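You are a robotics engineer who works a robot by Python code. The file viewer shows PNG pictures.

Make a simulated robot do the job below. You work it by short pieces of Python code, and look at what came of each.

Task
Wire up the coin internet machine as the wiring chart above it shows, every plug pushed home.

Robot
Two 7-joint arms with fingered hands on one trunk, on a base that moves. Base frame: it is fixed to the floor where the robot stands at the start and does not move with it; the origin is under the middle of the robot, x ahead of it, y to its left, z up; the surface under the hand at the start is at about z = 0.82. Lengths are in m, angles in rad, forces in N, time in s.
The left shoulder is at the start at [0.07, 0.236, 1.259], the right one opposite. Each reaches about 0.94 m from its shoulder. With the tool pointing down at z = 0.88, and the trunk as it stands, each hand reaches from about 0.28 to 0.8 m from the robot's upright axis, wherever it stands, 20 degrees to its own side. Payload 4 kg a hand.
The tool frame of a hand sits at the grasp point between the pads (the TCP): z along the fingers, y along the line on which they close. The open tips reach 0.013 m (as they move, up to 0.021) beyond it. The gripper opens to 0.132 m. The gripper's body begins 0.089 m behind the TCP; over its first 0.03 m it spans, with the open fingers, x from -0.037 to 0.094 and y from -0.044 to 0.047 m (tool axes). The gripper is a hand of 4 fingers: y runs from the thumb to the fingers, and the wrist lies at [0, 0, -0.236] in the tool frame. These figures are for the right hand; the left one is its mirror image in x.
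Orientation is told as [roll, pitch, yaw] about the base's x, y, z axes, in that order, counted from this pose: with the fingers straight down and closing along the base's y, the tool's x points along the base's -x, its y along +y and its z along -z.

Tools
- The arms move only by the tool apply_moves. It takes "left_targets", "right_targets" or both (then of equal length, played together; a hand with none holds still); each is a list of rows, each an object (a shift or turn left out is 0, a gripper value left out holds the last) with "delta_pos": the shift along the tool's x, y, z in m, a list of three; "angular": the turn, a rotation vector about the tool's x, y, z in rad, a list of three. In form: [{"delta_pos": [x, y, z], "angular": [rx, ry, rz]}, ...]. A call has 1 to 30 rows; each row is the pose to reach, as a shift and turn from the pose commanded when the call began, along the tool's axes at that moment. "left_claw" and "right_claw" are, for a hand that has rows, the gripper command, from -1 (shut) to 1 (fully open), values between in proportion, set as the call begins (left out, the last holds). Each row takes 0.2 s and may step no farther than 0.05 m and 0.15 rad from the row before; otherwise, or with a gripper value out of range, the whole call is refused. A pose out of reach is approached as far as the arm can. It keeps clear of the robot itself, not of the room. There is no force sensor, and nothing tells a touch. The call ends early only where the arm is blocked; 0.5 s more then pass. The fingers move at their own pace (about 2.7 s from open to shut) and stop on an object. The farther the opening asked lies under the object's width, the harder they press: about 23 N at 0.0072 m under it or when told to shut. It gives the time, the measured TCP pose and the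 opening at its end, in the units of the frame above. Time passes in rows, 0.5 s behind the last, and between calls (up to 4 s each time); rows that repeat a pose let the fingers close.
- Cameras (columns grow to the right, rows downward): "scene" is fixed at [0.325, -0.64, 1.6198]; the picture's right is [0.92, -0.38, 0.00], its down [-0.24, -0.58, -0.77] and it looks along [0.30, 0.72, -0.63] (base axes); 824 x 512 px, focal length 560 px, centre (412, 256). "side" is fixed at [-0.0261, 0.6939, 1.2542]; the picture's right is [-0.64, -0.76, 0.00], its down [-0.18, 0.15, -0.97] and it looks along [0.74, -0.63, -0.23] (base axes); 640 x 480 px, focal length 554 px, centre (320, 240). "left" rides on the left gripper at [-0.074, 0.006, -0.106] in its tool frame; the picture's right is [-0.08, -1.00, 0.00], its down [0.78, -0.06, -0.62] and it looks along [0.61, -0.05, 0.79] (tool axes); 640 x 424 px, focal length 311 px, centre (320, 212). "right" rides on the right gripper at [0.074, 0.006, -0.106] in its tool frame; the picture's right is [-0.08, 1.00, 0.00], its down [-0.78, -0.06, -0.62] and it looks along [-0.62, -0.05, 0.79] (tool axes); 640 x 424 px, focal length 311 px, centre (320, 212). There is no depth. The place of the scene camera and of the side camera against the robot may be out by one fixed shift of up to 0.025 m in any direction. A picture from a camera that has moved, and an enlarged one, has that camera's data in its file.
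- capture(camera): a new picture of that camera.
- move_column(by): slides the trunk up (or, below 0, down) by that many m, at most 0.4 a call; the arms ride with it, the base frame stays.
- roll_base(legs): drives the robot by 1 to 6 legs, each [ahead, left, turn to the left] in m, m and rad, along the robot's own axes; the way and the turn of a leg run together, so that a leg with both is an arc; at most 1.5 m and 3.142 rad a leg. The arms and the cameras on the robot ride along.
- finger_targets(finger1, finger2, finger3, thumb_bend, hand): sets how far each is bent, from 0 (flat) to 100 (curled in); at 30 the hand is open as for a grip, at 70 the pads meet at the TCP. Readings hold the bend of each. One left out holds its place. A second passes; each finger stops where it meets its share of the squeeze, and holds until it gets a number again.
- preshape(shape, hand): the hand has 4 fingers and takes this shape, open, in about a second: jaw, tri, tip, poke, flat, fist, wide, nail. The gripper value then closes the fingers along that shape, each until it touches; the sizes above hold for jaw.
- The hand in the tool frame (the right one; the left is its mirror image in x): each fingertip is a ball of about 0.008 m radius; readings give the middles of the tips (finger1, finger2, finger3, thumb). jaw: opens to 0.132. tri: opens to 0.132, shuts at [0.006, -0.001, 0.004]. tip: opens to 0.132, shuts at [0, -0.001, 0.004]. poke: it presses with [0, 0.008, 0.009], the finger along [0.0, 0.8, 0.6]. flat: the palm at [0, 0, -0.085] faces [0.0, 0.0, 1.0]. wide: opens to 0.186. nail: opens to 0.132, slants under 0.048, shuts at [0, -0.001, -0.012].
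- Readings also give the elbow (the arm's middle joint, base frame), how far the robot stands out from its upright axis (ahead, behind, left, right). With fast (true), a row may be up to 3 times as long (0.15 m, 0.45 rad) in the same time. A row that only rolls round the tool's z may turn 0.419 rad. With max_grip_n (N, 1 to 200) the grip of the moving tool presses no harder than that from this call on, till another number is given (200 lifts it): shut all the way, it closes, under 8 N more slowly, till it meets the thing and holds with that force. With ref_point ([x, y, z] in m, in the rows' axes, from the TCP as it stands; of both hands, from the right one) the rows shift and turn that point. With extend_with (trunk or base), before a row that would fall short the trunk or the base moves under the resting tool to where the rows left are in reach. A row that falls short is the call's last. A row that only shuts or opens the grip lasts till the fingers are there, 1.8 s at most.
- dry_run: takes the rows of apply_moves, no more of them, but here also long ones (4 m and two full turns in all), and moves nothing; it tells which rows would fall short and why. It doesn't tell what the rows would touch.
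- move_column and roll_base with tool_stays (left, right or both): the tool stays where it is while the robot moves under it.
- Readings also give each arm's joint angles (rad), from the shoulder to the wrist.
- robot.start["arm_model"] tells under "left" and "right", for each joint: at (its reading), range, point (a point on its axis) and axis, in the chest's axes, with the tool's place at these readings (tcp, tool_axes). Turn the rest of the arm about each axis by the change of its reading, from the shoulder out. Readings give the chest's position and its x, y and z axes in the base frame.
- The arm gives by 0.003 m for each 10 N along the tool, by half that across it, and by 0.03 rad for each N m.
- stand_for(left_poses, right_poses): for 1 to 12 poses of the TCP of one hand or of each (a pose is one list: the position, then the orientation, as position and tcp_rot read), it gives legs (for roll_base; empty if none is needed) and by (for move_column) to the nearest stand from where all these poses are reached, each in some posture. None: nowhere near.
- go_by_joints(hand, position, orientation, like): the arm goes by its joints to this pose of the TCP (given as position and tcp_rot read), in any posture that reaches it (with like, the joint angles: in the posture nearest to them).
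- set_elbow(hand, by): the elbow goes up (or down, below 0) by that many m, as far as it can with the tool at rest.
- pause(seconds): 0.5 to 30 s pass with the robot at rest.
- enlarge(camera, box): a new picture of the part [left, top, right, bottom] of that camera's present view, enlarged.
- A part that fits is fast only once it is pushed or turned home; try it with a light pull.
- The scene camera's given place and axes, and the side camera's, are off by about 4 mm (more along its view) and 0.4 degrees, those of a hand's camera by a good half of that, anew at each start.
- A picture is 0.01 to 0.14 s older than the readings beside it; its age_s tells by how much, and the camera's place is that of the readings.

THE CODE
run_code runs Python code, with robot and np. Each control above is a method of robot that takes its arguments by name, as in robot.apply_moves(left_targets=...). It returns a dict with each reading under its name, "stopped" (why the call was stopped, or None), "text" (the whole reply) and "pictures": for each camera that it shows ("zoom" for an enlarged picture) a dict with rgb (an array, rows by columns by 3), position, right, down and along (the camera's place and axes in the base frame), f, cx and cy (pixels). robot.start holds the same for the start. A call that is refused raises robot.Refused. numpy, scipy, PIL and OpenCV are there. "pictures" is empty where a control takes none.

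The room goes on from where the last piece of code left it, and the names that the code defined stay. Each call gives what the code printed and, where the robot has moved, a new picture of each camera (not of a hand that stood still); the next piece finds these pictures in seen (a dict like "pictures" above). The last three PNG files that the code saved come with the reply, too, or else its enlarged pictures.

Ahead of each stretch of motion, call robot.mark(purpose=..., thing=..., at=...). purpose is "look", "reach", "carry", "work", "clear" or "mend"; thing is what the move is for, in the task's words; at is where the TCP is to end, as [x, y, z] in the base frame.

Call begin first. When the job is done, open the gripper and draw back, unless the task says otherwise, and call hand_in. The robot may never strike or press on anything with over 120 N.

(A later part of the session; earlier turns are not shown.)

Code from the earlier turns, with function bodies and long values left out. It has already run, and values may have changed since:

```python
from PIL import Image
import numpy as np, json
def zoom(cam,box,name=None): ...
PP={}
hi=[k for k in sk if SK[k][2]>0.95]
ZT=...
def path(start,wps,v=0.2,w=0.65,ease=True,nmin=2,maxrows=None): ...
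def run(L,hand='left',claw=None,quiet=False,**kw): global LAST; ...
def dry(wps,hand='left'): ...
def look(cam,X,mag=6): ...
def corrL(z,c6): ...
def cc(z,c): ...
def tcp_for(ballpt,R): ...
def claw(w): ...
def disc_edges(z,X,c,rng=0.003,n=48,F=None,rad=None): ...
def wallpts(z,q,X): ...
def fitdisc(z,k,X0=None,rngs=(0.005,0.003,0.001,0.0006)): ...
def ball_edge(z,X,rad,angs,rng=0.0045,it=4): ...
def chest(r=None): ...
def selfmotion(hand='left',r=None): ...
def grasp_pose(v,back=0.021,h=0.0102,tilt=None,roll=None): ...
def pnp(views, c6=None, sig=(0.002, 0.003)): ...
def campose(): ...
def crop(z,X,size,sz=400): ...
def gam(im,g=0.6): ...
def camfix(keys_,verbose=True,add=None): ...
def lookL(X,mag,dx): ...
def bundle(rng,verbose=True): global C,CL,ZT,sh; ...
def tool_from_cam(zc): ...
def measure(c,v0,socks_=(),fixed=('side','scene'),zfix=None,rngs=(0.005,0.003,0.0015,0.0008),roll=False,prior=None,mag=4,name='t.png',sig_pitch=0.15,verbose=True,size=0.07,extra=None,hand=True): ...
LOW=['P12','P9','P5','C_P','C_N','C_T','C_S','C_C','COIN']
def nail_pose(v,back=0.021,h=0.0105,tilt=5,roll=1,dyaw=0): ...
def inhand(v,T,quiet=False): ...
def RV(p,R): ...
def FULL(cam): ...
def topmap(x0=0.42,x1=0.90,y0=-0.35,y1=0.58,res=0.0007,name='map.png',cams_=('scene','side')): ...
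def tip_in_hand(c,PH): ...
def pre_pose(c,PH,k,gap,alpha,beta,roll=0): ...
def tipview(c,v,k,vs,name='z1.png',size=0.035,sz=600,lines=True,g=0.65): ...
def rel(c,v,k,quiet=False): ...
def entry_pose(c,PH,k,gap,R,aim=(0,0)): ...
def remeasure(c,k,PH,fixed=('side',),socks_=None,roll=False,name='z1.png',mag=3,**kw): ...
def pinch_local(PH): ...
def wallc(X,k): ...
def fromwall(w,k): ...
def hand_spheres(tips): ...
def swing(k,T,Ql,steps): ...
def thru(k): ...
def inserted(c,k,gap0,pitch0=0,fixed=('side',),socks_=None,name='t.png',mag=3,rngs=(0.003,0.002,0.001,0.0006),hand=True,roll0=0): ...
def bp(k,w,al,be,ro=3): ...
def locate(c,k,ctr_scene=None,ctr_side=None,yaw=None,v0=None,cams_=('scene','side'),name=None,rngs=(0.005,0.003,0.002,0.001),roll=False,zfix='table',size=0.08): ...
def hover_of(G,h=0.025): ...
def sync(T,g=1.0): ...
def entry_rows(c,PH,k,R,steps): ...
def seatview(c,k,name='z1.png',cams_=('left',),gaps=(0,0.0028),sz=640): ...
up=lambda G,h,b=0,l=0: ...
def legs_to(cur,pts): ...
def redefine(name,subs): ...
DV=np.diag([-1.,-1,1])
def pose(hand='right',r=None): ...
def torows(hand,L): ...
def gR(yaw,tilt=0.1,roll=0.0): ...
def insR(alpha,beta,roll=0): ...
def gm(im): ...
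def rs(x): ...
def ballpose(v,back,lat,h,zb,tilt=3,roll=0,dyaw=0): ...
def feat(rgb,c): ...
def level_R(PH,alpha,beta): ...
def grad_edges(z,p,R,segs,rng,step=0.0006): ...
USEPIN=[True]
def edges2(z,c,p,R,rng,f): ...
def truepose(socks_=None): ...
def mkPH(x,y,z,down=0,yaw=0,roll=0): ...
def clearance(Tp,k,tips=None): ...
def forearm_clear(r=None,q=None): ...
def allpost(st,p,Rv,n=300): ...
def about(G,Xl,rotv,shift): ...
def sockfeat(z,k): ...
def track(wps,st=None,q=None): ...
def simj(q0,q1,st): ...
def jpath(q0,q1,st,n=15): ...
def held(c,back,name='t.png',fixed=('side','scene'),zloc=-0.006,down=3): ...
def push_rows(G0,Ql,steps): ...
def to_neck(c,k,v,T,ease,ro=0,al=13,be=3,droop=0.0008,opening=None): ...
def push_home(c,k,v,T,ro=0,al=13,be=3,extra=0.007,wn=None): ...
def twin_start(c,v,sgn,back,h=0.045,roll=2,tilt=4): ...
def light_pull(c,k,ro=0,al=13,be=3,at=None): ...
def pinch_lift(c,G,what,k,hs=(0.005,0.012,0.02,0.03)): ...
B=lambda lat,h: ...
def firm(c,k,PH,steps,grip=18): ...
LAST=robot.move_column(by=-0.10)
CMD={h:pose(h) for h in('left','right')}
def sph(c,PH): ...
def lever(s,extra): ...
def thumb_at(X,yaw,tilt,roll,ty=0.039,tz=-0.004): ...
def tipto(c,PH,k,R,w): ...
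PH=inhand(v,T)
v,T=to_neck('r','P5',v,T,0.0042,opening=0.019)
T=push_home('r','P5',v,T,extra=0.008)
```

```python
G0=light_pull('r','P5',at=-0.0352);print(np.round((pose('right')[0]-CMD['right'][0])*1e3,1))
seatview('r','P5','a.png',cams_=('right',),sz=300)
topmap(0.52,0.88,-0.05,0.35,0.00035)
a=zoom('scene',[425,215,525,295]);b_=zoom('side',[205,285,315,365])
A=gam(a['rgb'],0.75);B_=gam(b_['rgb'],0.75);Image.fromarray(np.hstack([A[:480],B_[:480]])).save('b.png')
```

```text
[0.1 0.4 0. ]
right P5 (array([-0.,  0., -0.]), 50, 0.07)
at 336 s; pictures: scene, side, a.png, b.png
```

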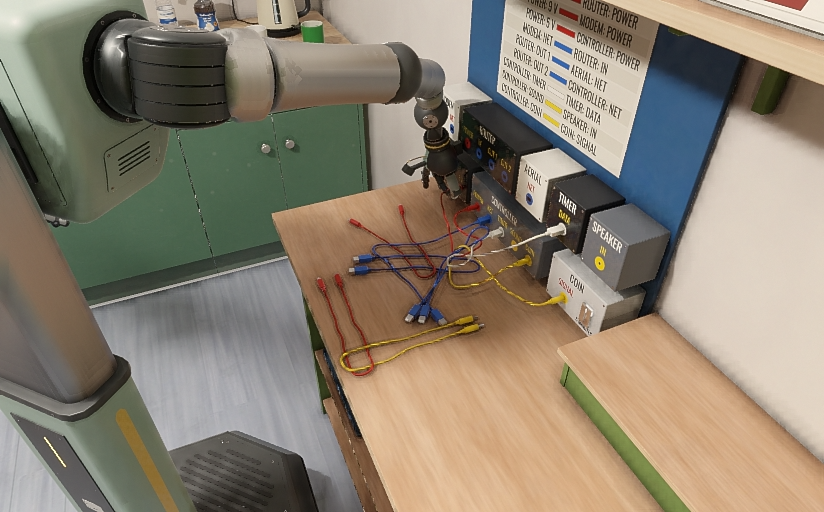

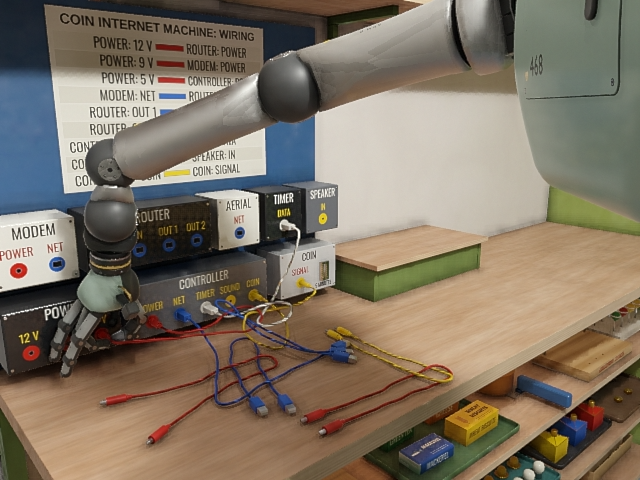

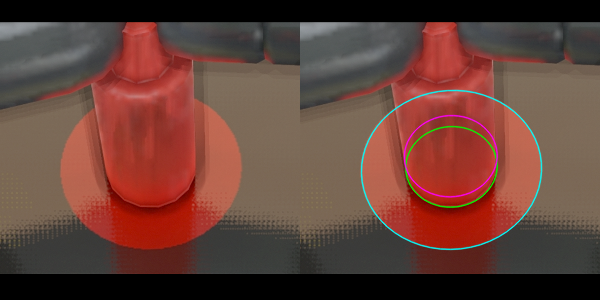

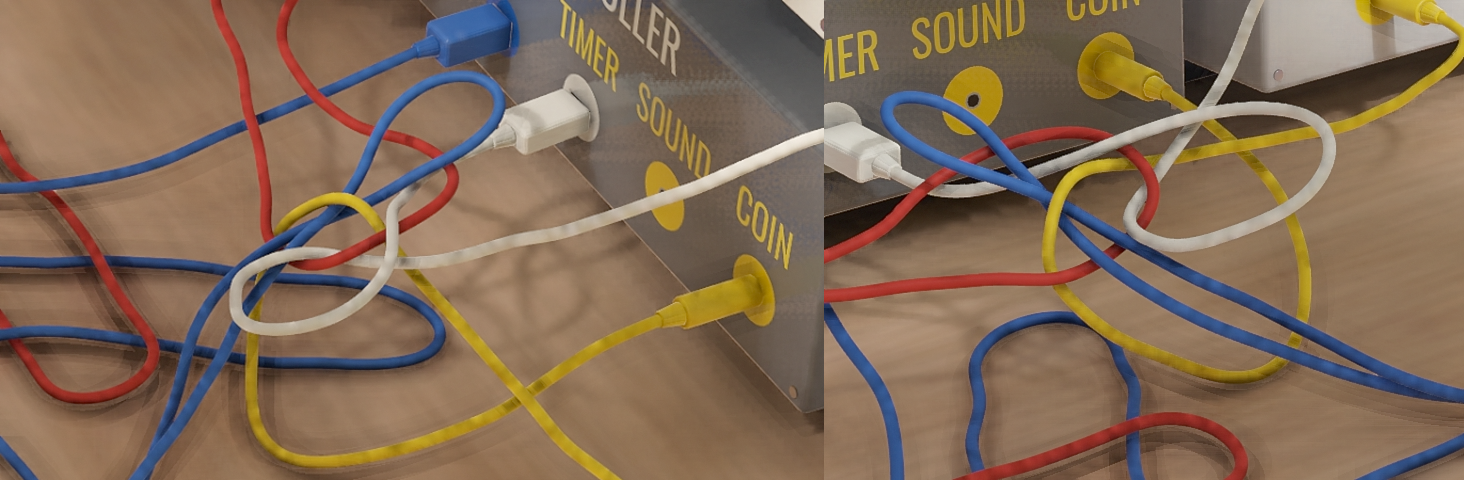

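```python
ims=[locate('b','B3a',ctr_scene=(412,316),yaw=218,roll=True,rngs=(0.004,0.003,0.002,0.001)),
locate('b','B3b',ctr_scene=(425,315),yaw=240,roll=True,rngs=(0.004,0.003,0.002,0.001)),
locate('b','B2a',ctr_scene=(438,316),yaw=272,roll=True,rngs=(0.004,0.003,0.002,0.001))]
Image.fromarray(np.vstack([np.array(i) for i in ims])).save('a.png')
topmap(0.42,0.78,-0.08,0.32,0.0005)
```

```text
B3a [0.5969 0.0703 0.8249] [217.3   5.8  -9.5] [(20, 0.07), (17, 0.06)]
B3b [0.6228 0.0617 0.8275] [235.   -5.1  -7.4] [(23, 0.17), (5, 0.09)]
B2a [0.6554 0.0446 0.8259] [277.3   0.3   1.2] [(49, 0.06), (29, 0.03)]
at 336 s; pictures: a.png, map.png
```

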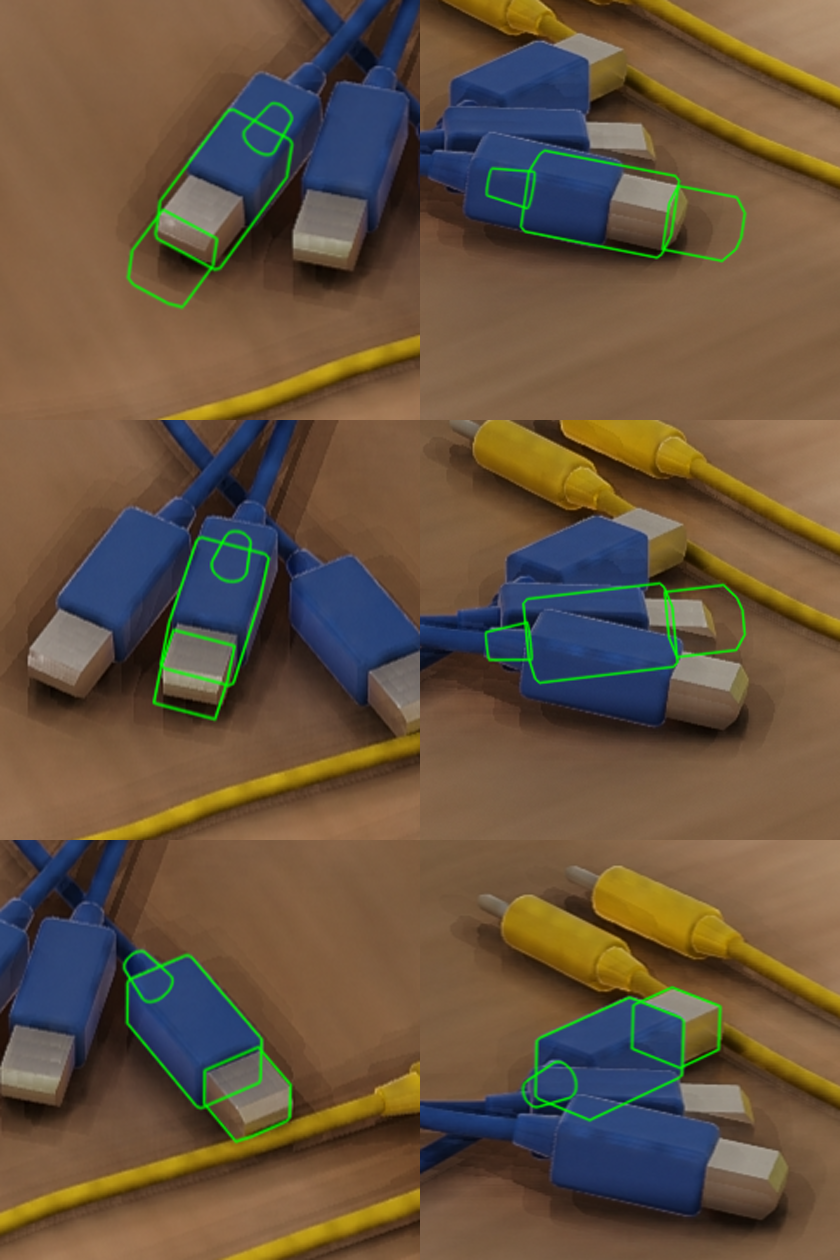

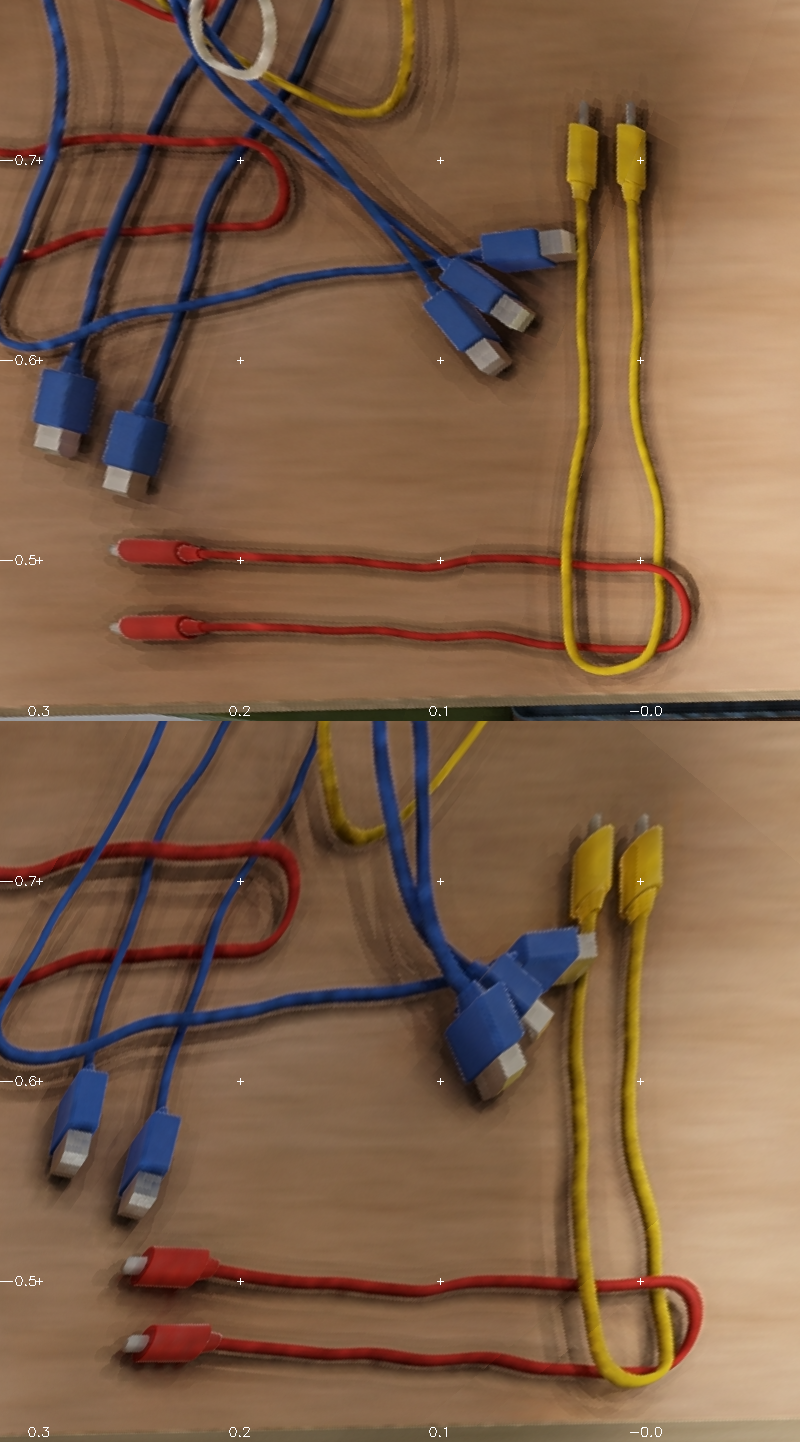

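```python
def slide(v,d): v=v.copy();v[:2]+=d*np.array([np.cos(v[3]),np.sin(v[3])]);v[2]=ZT+0.006;v[4:]=0;return v
ims=[locate('b','B3a',v0=slide(PP['B3a'],-0.0115),roll=True,rngs=(0.002,0.0015,0.001)),
locate('b','B3b',v0=slide(PP['B3b'],-0.0055),roll=True,rngs=(0.002,0.0015,0.001))]
Image.fromarray(np.vstack([np.array(i) for i in ims])).save('a.png')
v=PP['B3a'].copy()
W0=[up(G0,0.022,0.012),(np.array([0.75,0.37,0.96]),gR(np.radians(35),0.12)),(np.array([0.63,0.24,0.96]),gR(np.radians(120),0.08))]
for yaw in(200,210,217):
    H=(np.array([0.61,0.10,0.83]),gR(np.radians(yaw),0.08))
    print(yaw,dry(W0+[up(H,0.06),H],'right')[:150].split('\n')[0],'|',dry(W0+[up(H,0.06),H,(np.array([0.52,-0.18,0.87]),gR(np.radians(yaw-5),0.08))],'right')[:250].split('\nright')[0])
```

```text
B3a [0.6055 0.0773 0.8259] [215.6   6.3  -9.9] [(42, 0.1), (41, 0.06)]
B3b [0.6263 0.0667 0.8262] [233.6  -0.3  -3.8] [(34, 0.17), (12, 0.31)]
200 every row is in reach | every row is in reach
210 every row is in reach | every row is in reach
217 every row is in reach | every row is in reach
at 336 s; pictures: scene, side, a.png
```

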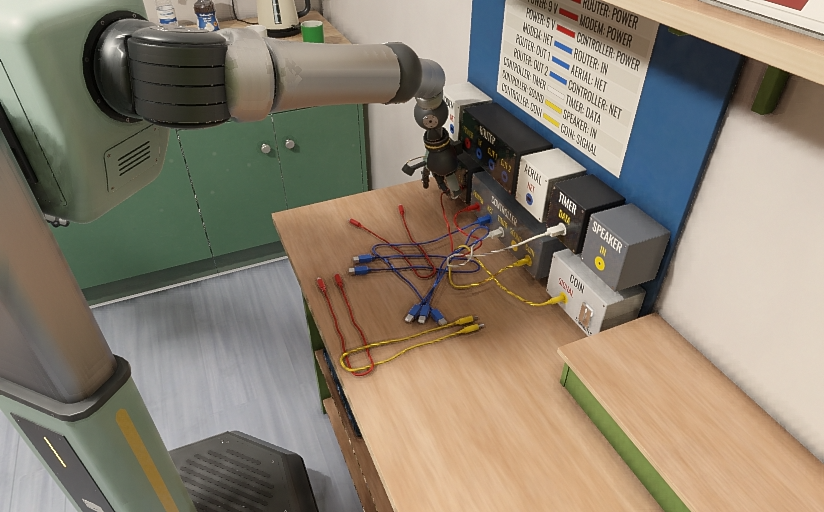

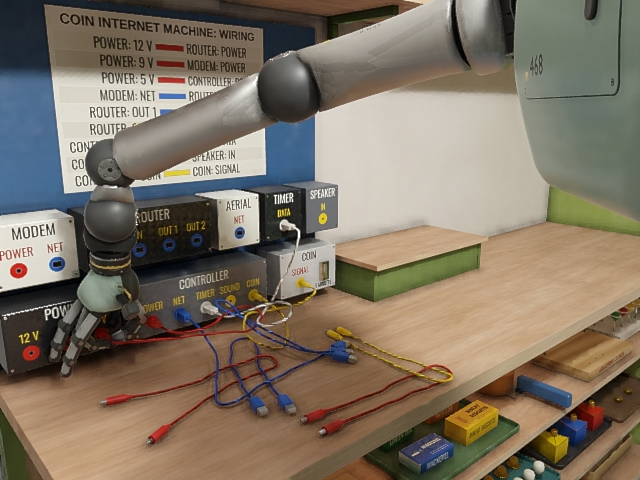

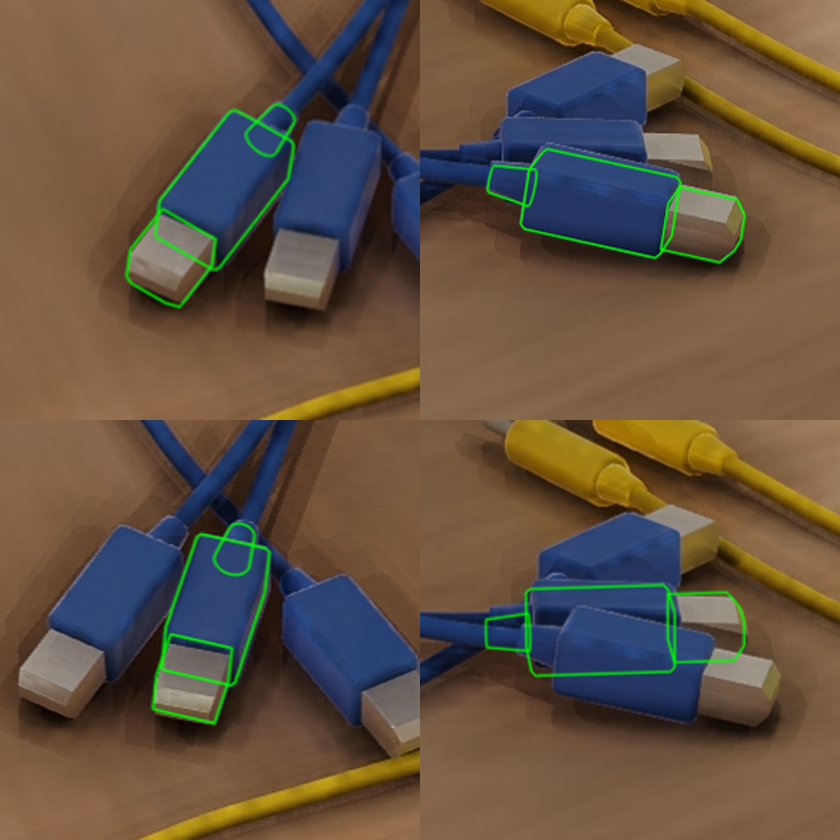

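```python
def finger_at(X,yaw,tilt,roll,fy=-0.038,fz=-0.003):
    R=gR(np.radians(yaw),np.radians(tilt),np.radians(roll));return np.array(X)-R@np.array([0,fy,fz]),R
def pt(v,d,l=0):
    a=np.array([np.cos(v[3]),np.sin(v[3]),0]);return v[:3]+a*d+l*np.array([-a[1],a[0],0])
X0=0.5*(pt(PP['B3a'],0.006)+pt(PP['B3b'],0.006));X0[2]=ZT+0.035
Hv=finger_at(X0,205,4,4)
W=W0+[up(finger_at(X0+[0,0.02,0],195,4,4),0.05),Hv]
print(dry(W,'right')[:300])
robot.mark(purpose='clear',thing='red plug in POWER 5 V socket',at=W[0][0].tolist())
run([G0]*3,claw=claw(0.024),max_grip_n=200,quiet=True)
robot.mark(purpose='reach',thing='first plug of a blue lead',at=Hv[0].tolist())
L=path(G0,W,v=0.18,w=0.7);run(L[:5],quiet=True);run(L[5:],claw=claw(0.06))
v,T,vs=measure('b',PP['B3a'],LOW+hi,roll=True,mag=2.5,rngs=(0.002,0.0012,0.0008),sig_pitch=0.3)
tv=np.array(LAST['right_fingertips'])@DV.T;print([np.round(T[0]+T[1]@t,4) for t in tv],X0)
```

```text
every row is in reach
right fingertips at the last pose, as now bent (base frame): [[0.649, 0.041, 0.849], [0.598, 0.098, 0.862], [0.607, 0.023, 0.853], [0.591, 0.114, 0.862]]
t 345.2 stopped None | pos [0.5938 0.1045 0.8499] err mm [-1.8  2.6  0.5] rot err [-0.0041  0.0018  0.0004] | grip 0.0596 q [1.408, 1.309, -2.131, 2.016, -1.023, -0.305, -2.133] chest z 1.365
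plug [0.605  0.0768 0.8262] [215.5   6.8  -0.7] [('right', 268, 0.07), ('side', 23, 0.05), ('scene', 12, 0.13)] sockets []
tcp [0.5947 0.1029 0.8498] vs cmd mm [-0.8  1.   0.4] [-0.0042  0.0023 -0.0002]
[array([0.6597, 0.021 , 0.8691]), array([0.6114, 0.0687, 0.8558]), array([0.6173, 0.0026, 0.8711]), array([0.5785, 0.1384, 0.8517])] [0.6117 0.0678 0.8551]
at 345 s; pictures: scene, right, side, t.png
```

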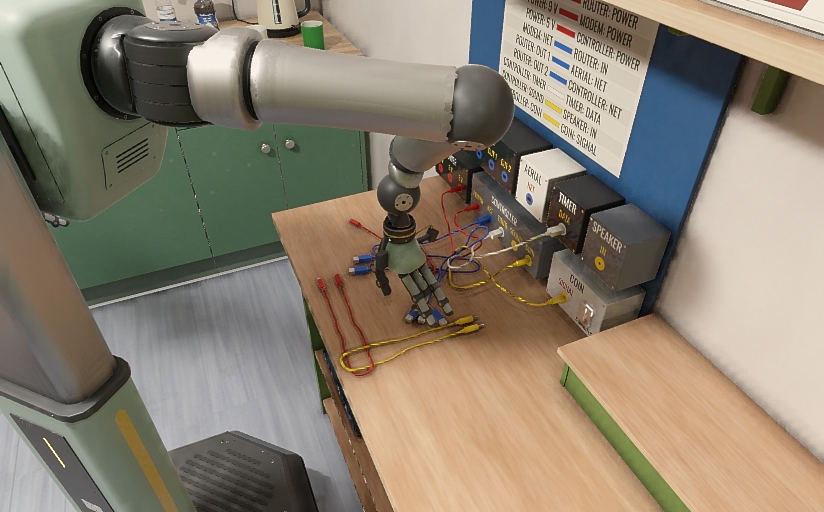

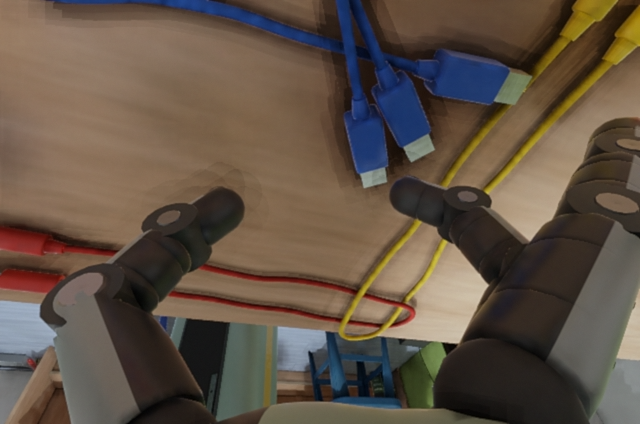

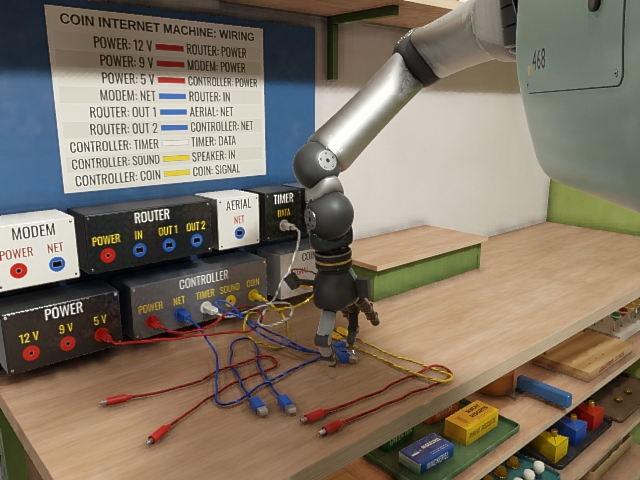

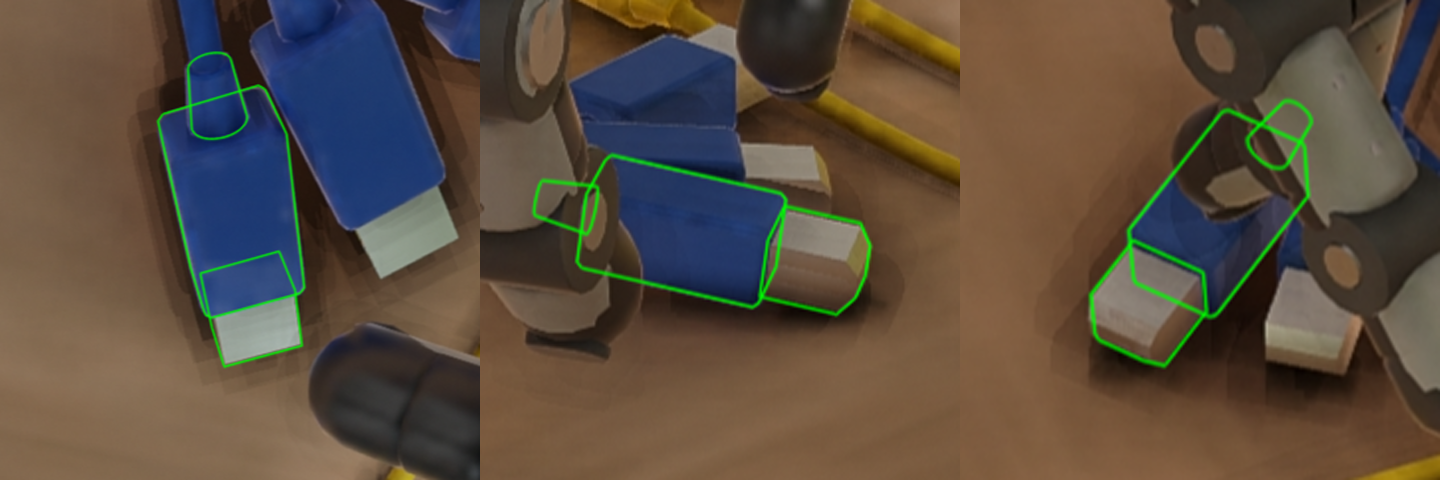

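```python
sync(T,0.7)
a_=np.array([np.cos(v[3]),np.sin(v[3]),0]);rt=np.array([a_[1],-a_[0],0]);X0[2]=ZT+0.0128
A1=finger_at(X0+rt*0.001,205,4,2);A2=finger_at(X0-a_*0.009+rt*0.009,204,4,2);A3=finger_at(X0-a_*0.022+rt*0.046,198,4,2)
run(path(CMD['right'],[A1],v=0.04,nmin=4)+path(A1,[A2,A3],v=0.045))
Xf=X0-a_*0.022+rt*0.046
Image.fromarray(zoom('right',[230,60,470,219])['rgb']).save('a.png')
```

```text
t 348.3 stopped None | pos [0.5913 0.1547 0.8279] err mm [ 0.3  0.7 -0.7] rot err [0.0025 0.0021 0.0027] | grip 0.0596 q [1.342, 1.178, -2.086, 1.927, -0.958, -0.265, -1.979] chest z 1.365
at 348 s; pictures: scene, right, side, a.png
```

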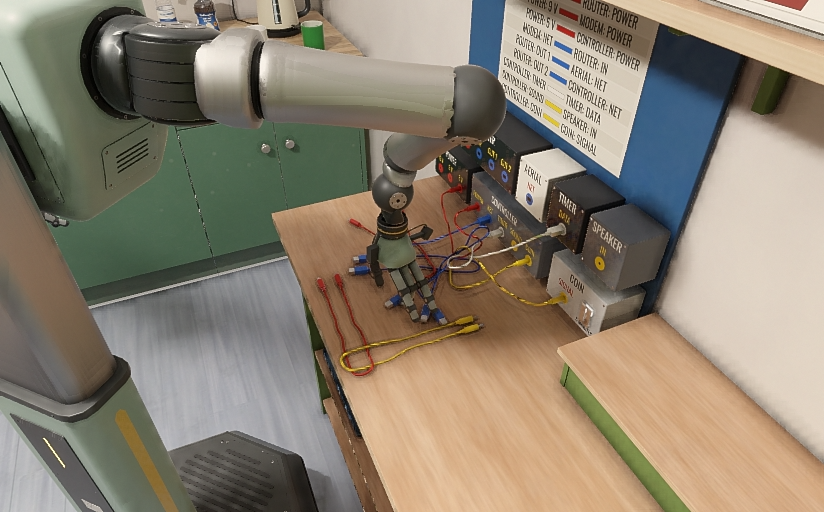

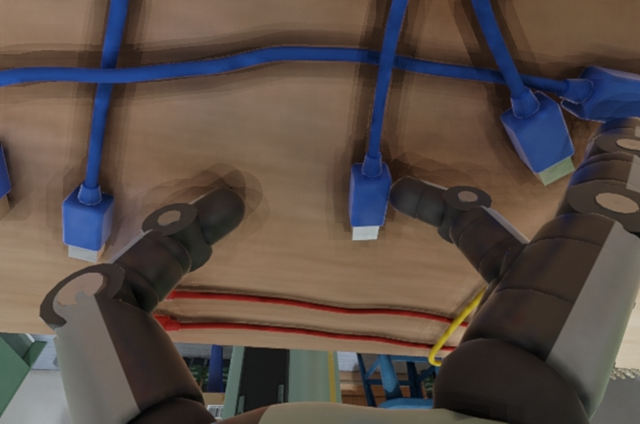

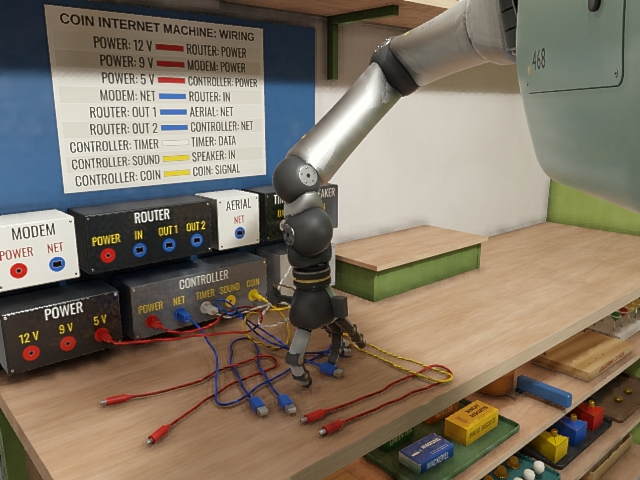

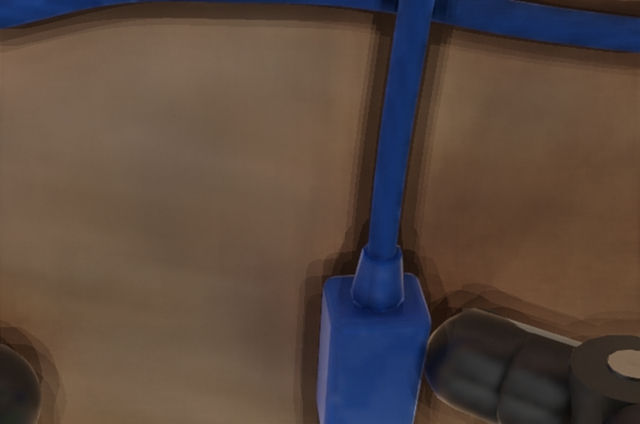

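```python
y0=np.radians(195);a_=np.array([np.cos(y0),np.sin(y0),0]);rt=np.array([a_[1],-a_[0],0])
v0=np.r_[Xf+rt*0.0155+a_*0.022,y0,0.03,0];v0[2]=ZT+0.006
v,T,vs=measure('b',v0,LOW+hi,roll=True,mag=3,rngs=(0.004,0.003,0.002,0.0012,0.0008),sig_pitch=0.2);inhand(v,T);
```

```text
plug [0.5796 0.1265 0.826 ] [194.4   4.3   0.2] [('right', 277, 0.07), ('side', 37, 0.12), ('scene', 28, 0.18)] sockets []
tcp [0.5896 0.1526 0.8299] vs cmd mm [-1.4 -1.4  1.3] [0.0022 0.0033 0.0022]
in hand: shoulder [ 17.2 -21.6   5.9] axis at pinch (y,z) mm [-22.7   3.4] nose-down 8.3 yaw(to fingers) 3.9
at 348 s; pictures: t.png
```

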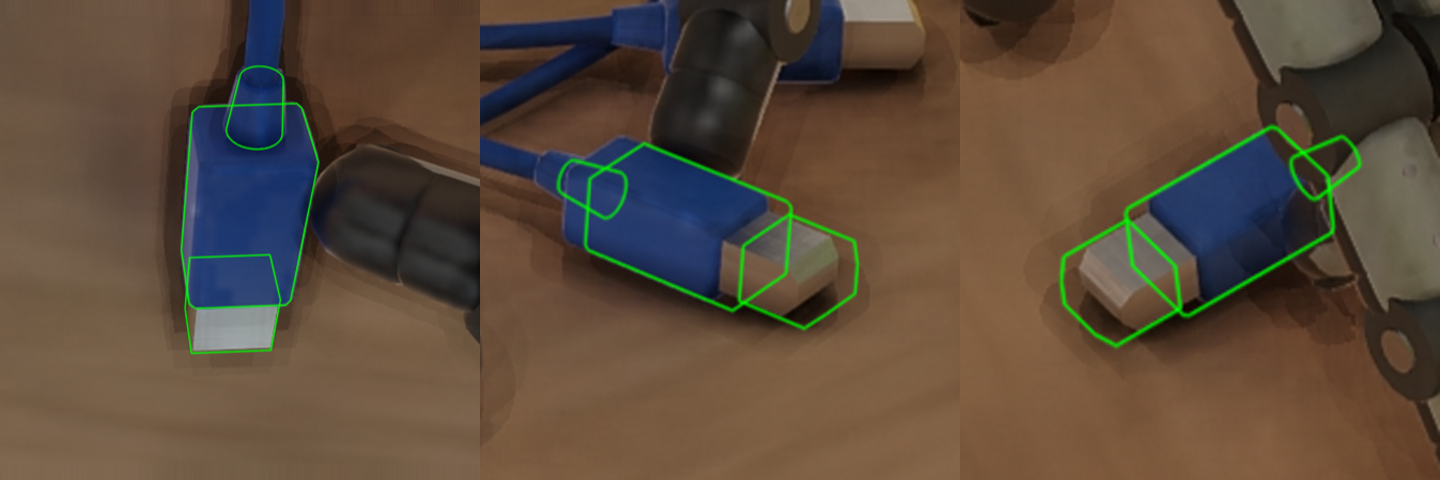

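```python
v0=v.copy();v0[:2]-=0.0032*np.array([np.cos(v[3]),np.sin(v[3])])
v,T,vs=measure('b',v0,LOW+hi,roll=True,mag=3,rngs=(0.002,0.0012,0.0008),sig_pitch=0.2,name='a.png');inhand(v,T)
sync(T,0.7)
G=ballpose(v,0.0235,0,0.0115,-0.012,tilt=2.5,roll=3)
G1=ballpose(v,0.0225,-0.010,0.0128,-0.005,tilt=3,roll=3)
tipsC=np.array([[0.023,0.10,-0.0105],[-0.023,0.10,-0.0105]])@DV.T
print([np.round(G[0]+G[1]@t,4) for t in tipsC],PP['B3b'][:3],PP['B2a'][:3])
```

```text
plug [0.5835 0.1275 0.8263] [194.5   4.3   0.2] [('right', 282, 0.05), ('side', 71, 0.07), ('scene', 25, 0.19)] sockets []
tcp [0.5927 0.1532 0.8294] vs cmd mm [ 1.7 -0.8  0.8] [0.0024 0.0025 0.0025]
in hand: shoulder [ 16.4 -21.5   5. ] axis at pinch (y,z) mm [-22.5   2.6] nose-down 8.3 yaw(to fingers) 3.8
[array([0.6537, 0.0414, 0.8344]), array([0.6092, 0.0299, 0.8364])] [0.6263 0.0667 0.8262] [0.6554 0.0446 0.8259]
at 348 s; pictures: a.png
```

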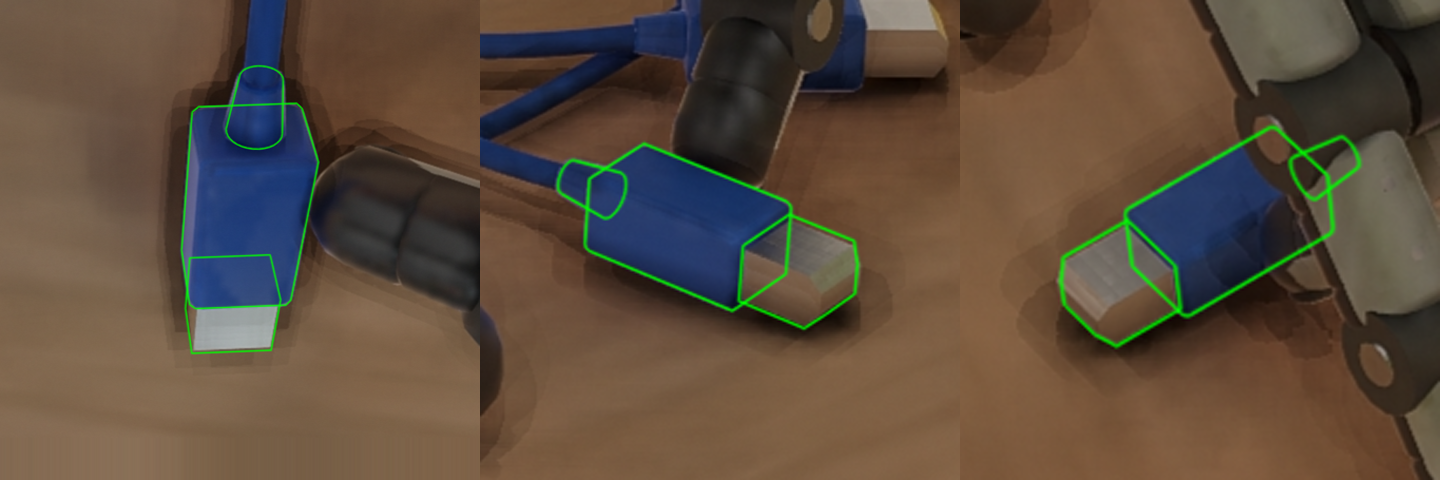

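```python
G=ballpose(v,0.0235,-0.006,0.0115,-0.012,tilt=0.5,roll=5,dyaw=-6)
G1=ballpose(v,0.020,-0.016,0.0130,-0.005,tilt=2.5,roll=3.5,dyaw=0)
G2=ballpose(v,0.0225,-0.010,0.0135,-0.008,tilt=1.5,roll=4.5,dyaw=-3)
print([np.round(G[0]+G[1]@t,4) for t in tipsC])
run([G1,G2,up(G,0.002),up(G,0.001),G],claw=claw(0.026))
v,T,vs=measure('b',v,LOW+hi,roll=True,mag=3,rngs=(0.003,0.002,0.0012,0.0008),sig_pitch=0.2);inhand(v,T);print(LAST['right_fingertips'])
```

```text
[array([0.6424, 0.0429, 0.8387]), array([0.5969, 0.0362, 0.8391])]
t 349.9 stopped None | pos [0.6045 0.1375 0.8196] err mm [-0.4  0.4 -0.1] rot err [-0.0027 -0.0001 -0.0006] | grip 0.028 q [1.311, 1.178, -2.084, 1.915, -0.965, -0.342, -1.817] chest z 1.365
plug [0.5832 0.1298 0.8262] [191.7   3.7   0.4] [('right', 293, 0.03), ('side', 62, 0.1), ('scene', 25, 0.08)] sockets []
tcp [0.6042 0.1369 0.8194] vs cmd mm [-0.7 -0.2 -0.3] [-0.003   0.0004  0.0005]
in hand: shoulder [21.9 -4.4 -6.2] axis at pinch (y,z) mm [-3.4 -8. ] nose-down 4.5 yaw(to fingers) -2.8
[[0.0229, 0.1021, -0.0121], [0.0001, 0.0208, -0.0107], [-0.0229, 0.1017, -0.0123], [0.0001, -0.0237, -0.0124]]
at 350 s; pictures: scene, right, side, t.png
```

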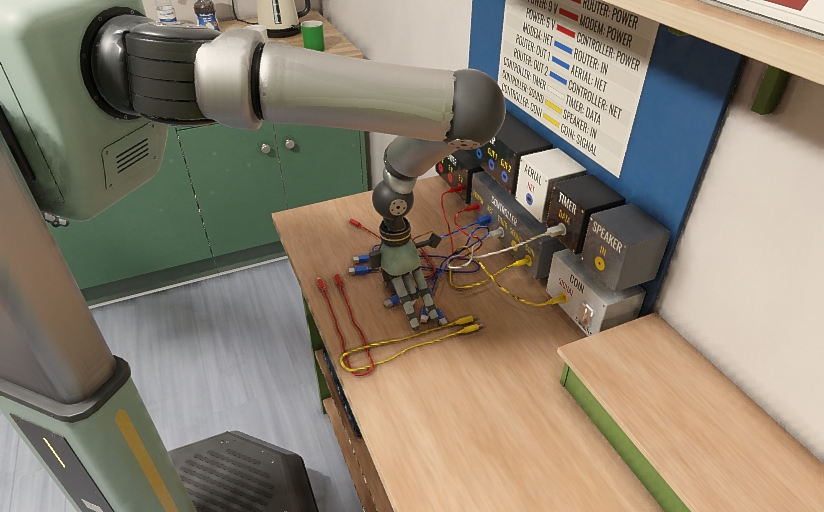

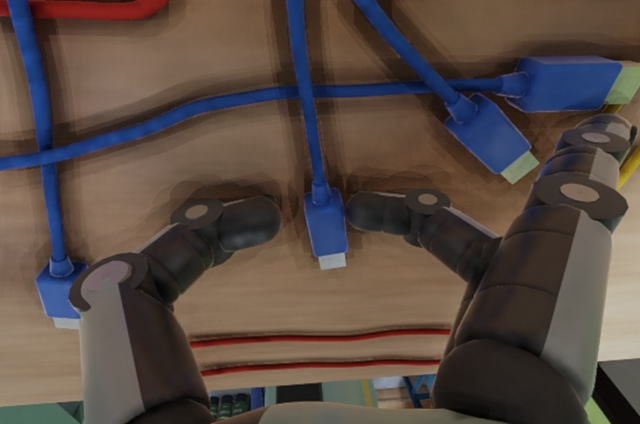

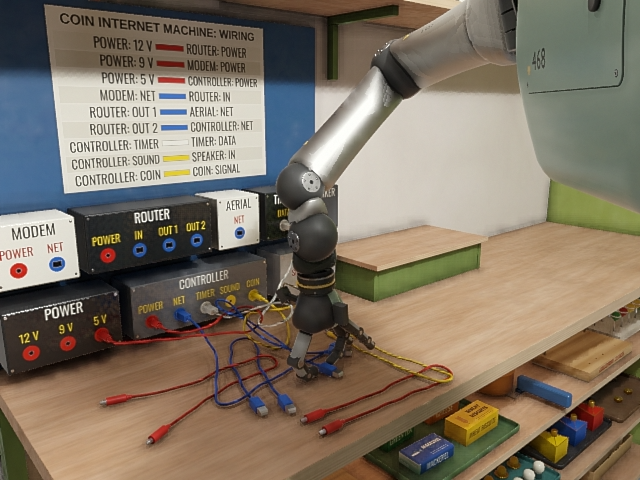

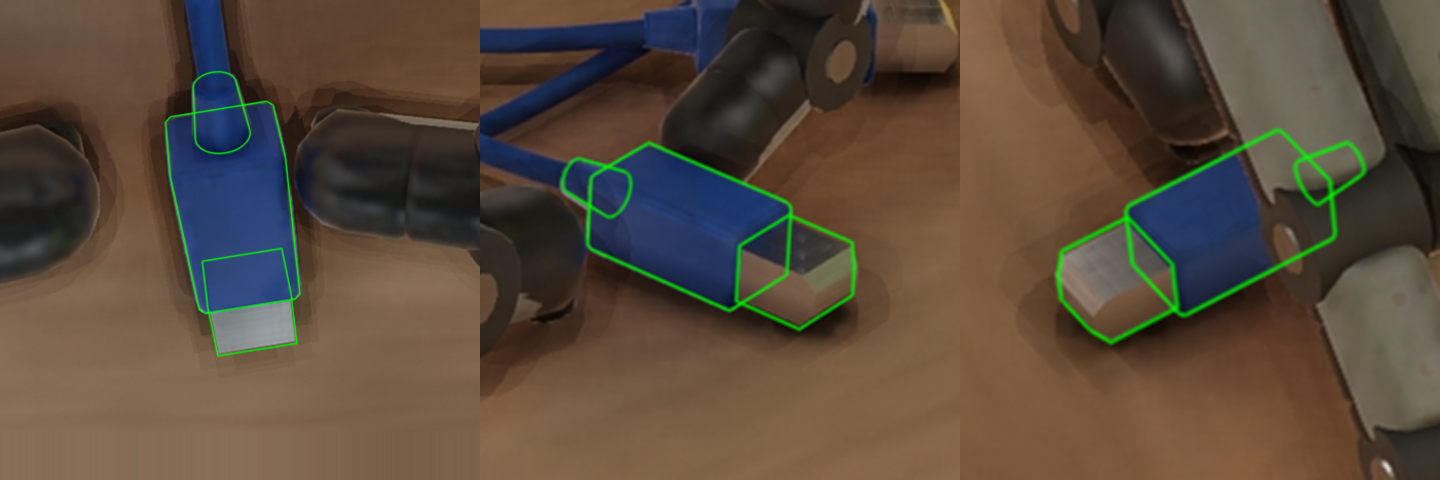

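```python
sync(T,0.7)
G=ballpose(v,0.0228,-0.002,0.0106,-0.012,tilt=0.5,roll=4,dyaw=-2)
run([G],quiet=True)
pinch_lift('b',G,'first plug of a blue lead','RT_O1')
v,T,PH=held('b',0.0228,zloc=-0.007)
```

```text
t 353.8 stopped None | pos [0.6047 0.1347 0.85  ] err mm [-0.5  0.1  1.2] rot err [ 0.0001 -0.0017 -0.0049] | grip 0.0109 q [1.361, 1.251, -2.056, 1.991, -1.025, -0.335, -1.833] chest z 1.365
[[0.0231, 0.0819, 0.0011], [0.0002, 0.0124, -0.0108], [-0.0229, 0.0833, 0.0005], [-0.0006, -0.0165, -0.0129]] [23.0, 73.0, 22.0, 56.0]
plug [0.5814 0.1312 0.8562] [-167.8    3.4    1.6] [('right', 274, 0.05), ('side', 37, 0.04), ('scene', 27, 0.16)] sockets []
tcp [0.6044 0.1341 0.849 ] vs cmd mm [-0.8 -0.5  0.2] [ 0.0001 -0.0008 -0.004 ]
in hand: shoulder [23.2  0.4 -7.1] axis at pinch (y,z) mm [ 1.4 -8.7] nose-down 4.0 yaw(to fingers) -2.4
at 354 s; pictures: scene, right, side, t.png
```

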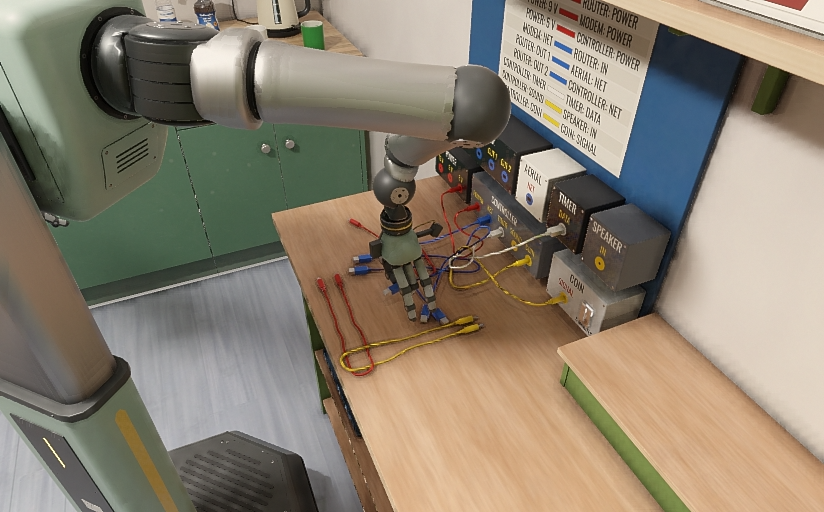

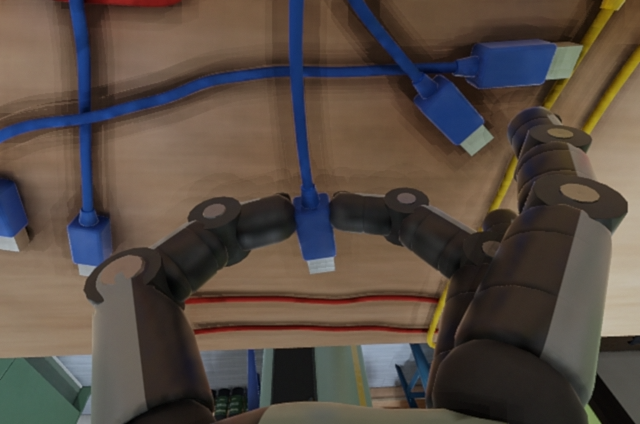

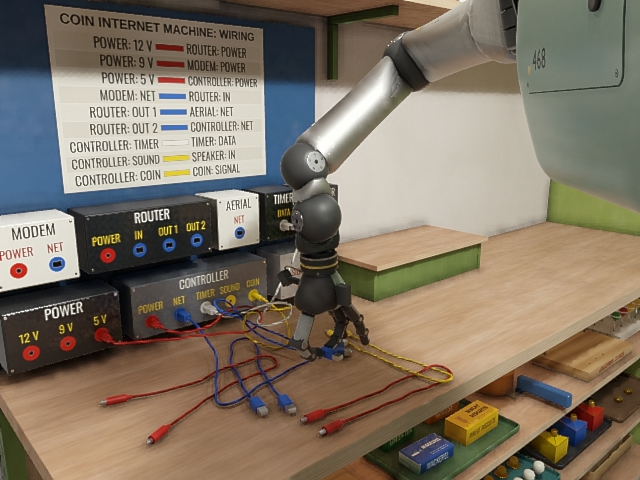

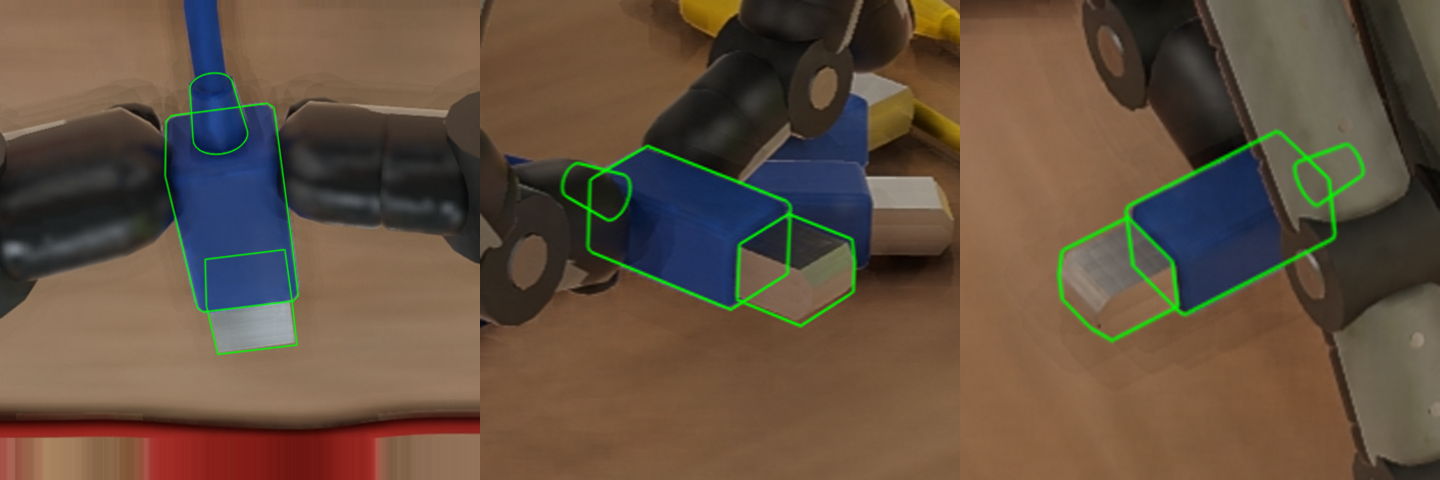

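```python
W=[(np.array([0.565,0.085,0.868]),gR(np.radians(203),0.02,0.03)),(np.array([0.50,-0.04,0.872]),gR(np.radians(215),0.02,0.03))]
print(dry(W+[(np.array([0.47,-0.15,0.872]),gR(np.radians(215),0.02,0.03))],'right')[:300])
robot.mark(purpose='work',thing='draw the blue lead out from between the red and yellow cords',at=W[-1][0].tolist())
run(path(CMD['right'],W,v=0.09,w=0.4),claw=-1,max_grip_n=10)
Image.fromarray(gam(zoom('scene',[370,215,550,385])['rgb'],0.8)).save('a.png')
```

```text
every row is in reach
right fingertips at the last pose, as now bent (base frame): [[0.535, -0.203, 0.871], [0.476, -0.159, 0.882], [0.497, -0.23, 0.872], [0.46, -0.136, 0.883]]
t 356.9 stopped None | pos [ 0.5007 -0.0387  0.8714] err mm [ 0.7  1.3 -0.6] rot err [ 0.0006 -0.0008 -0.0057] | grip 0.0101 q [1.213, 1.894, -2.164, 2.325, -0.763, -0.503, -2.758] chest z 1.3632
at 357 s; pictures: scene, right, side, a.png
```

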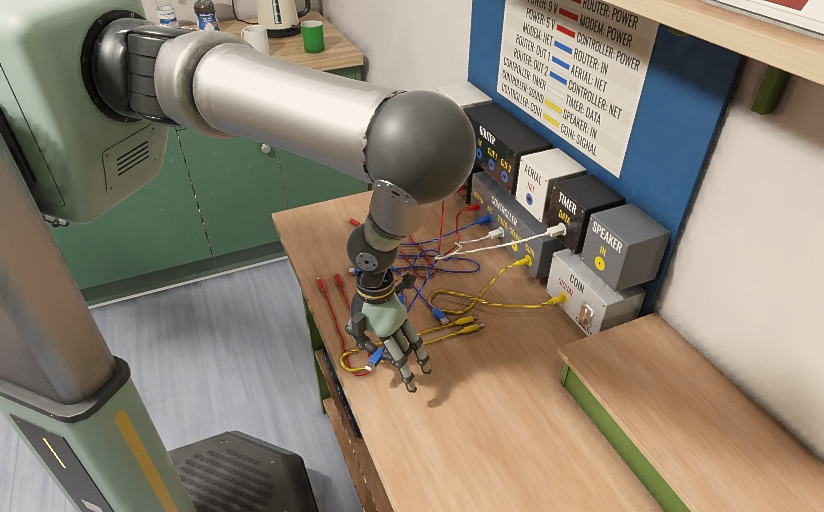

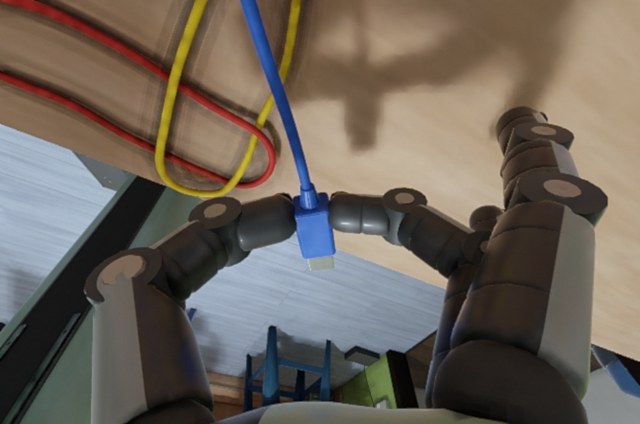

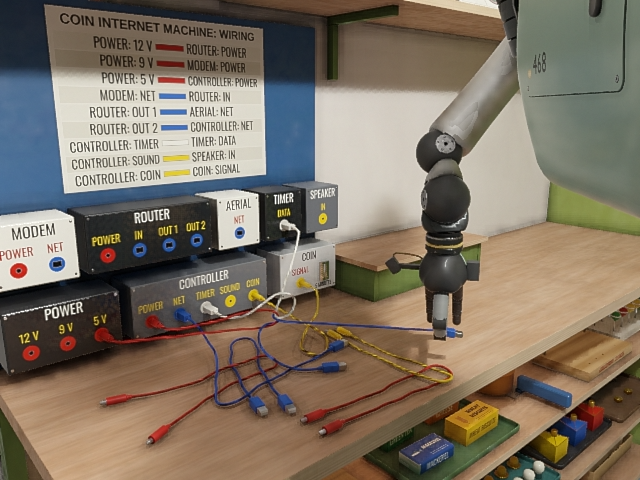

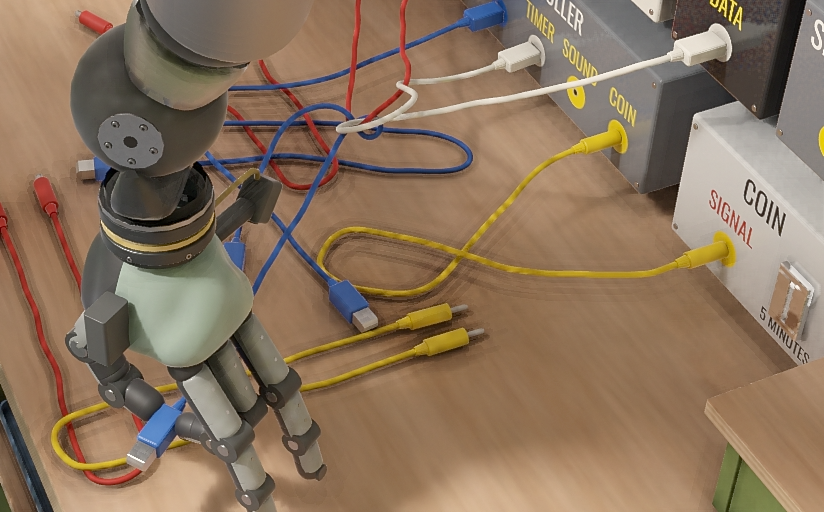

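```python
a=zoom('scene',[425,232,470,272]);b_=zoom('side',[250,292,305,340])
Image.fromarray(gam(a['rgb'],0.7)).save('a.png');Image.fromarray(gam(b_['rgb'],0.7)).save('b.png')
Image.fromarray(gam(zoom('side',[190,270,370,405])['rgb'],0.8)).save('c.png')
```

```text
at 357 s; pictures: a.png, b.png, c.png
```

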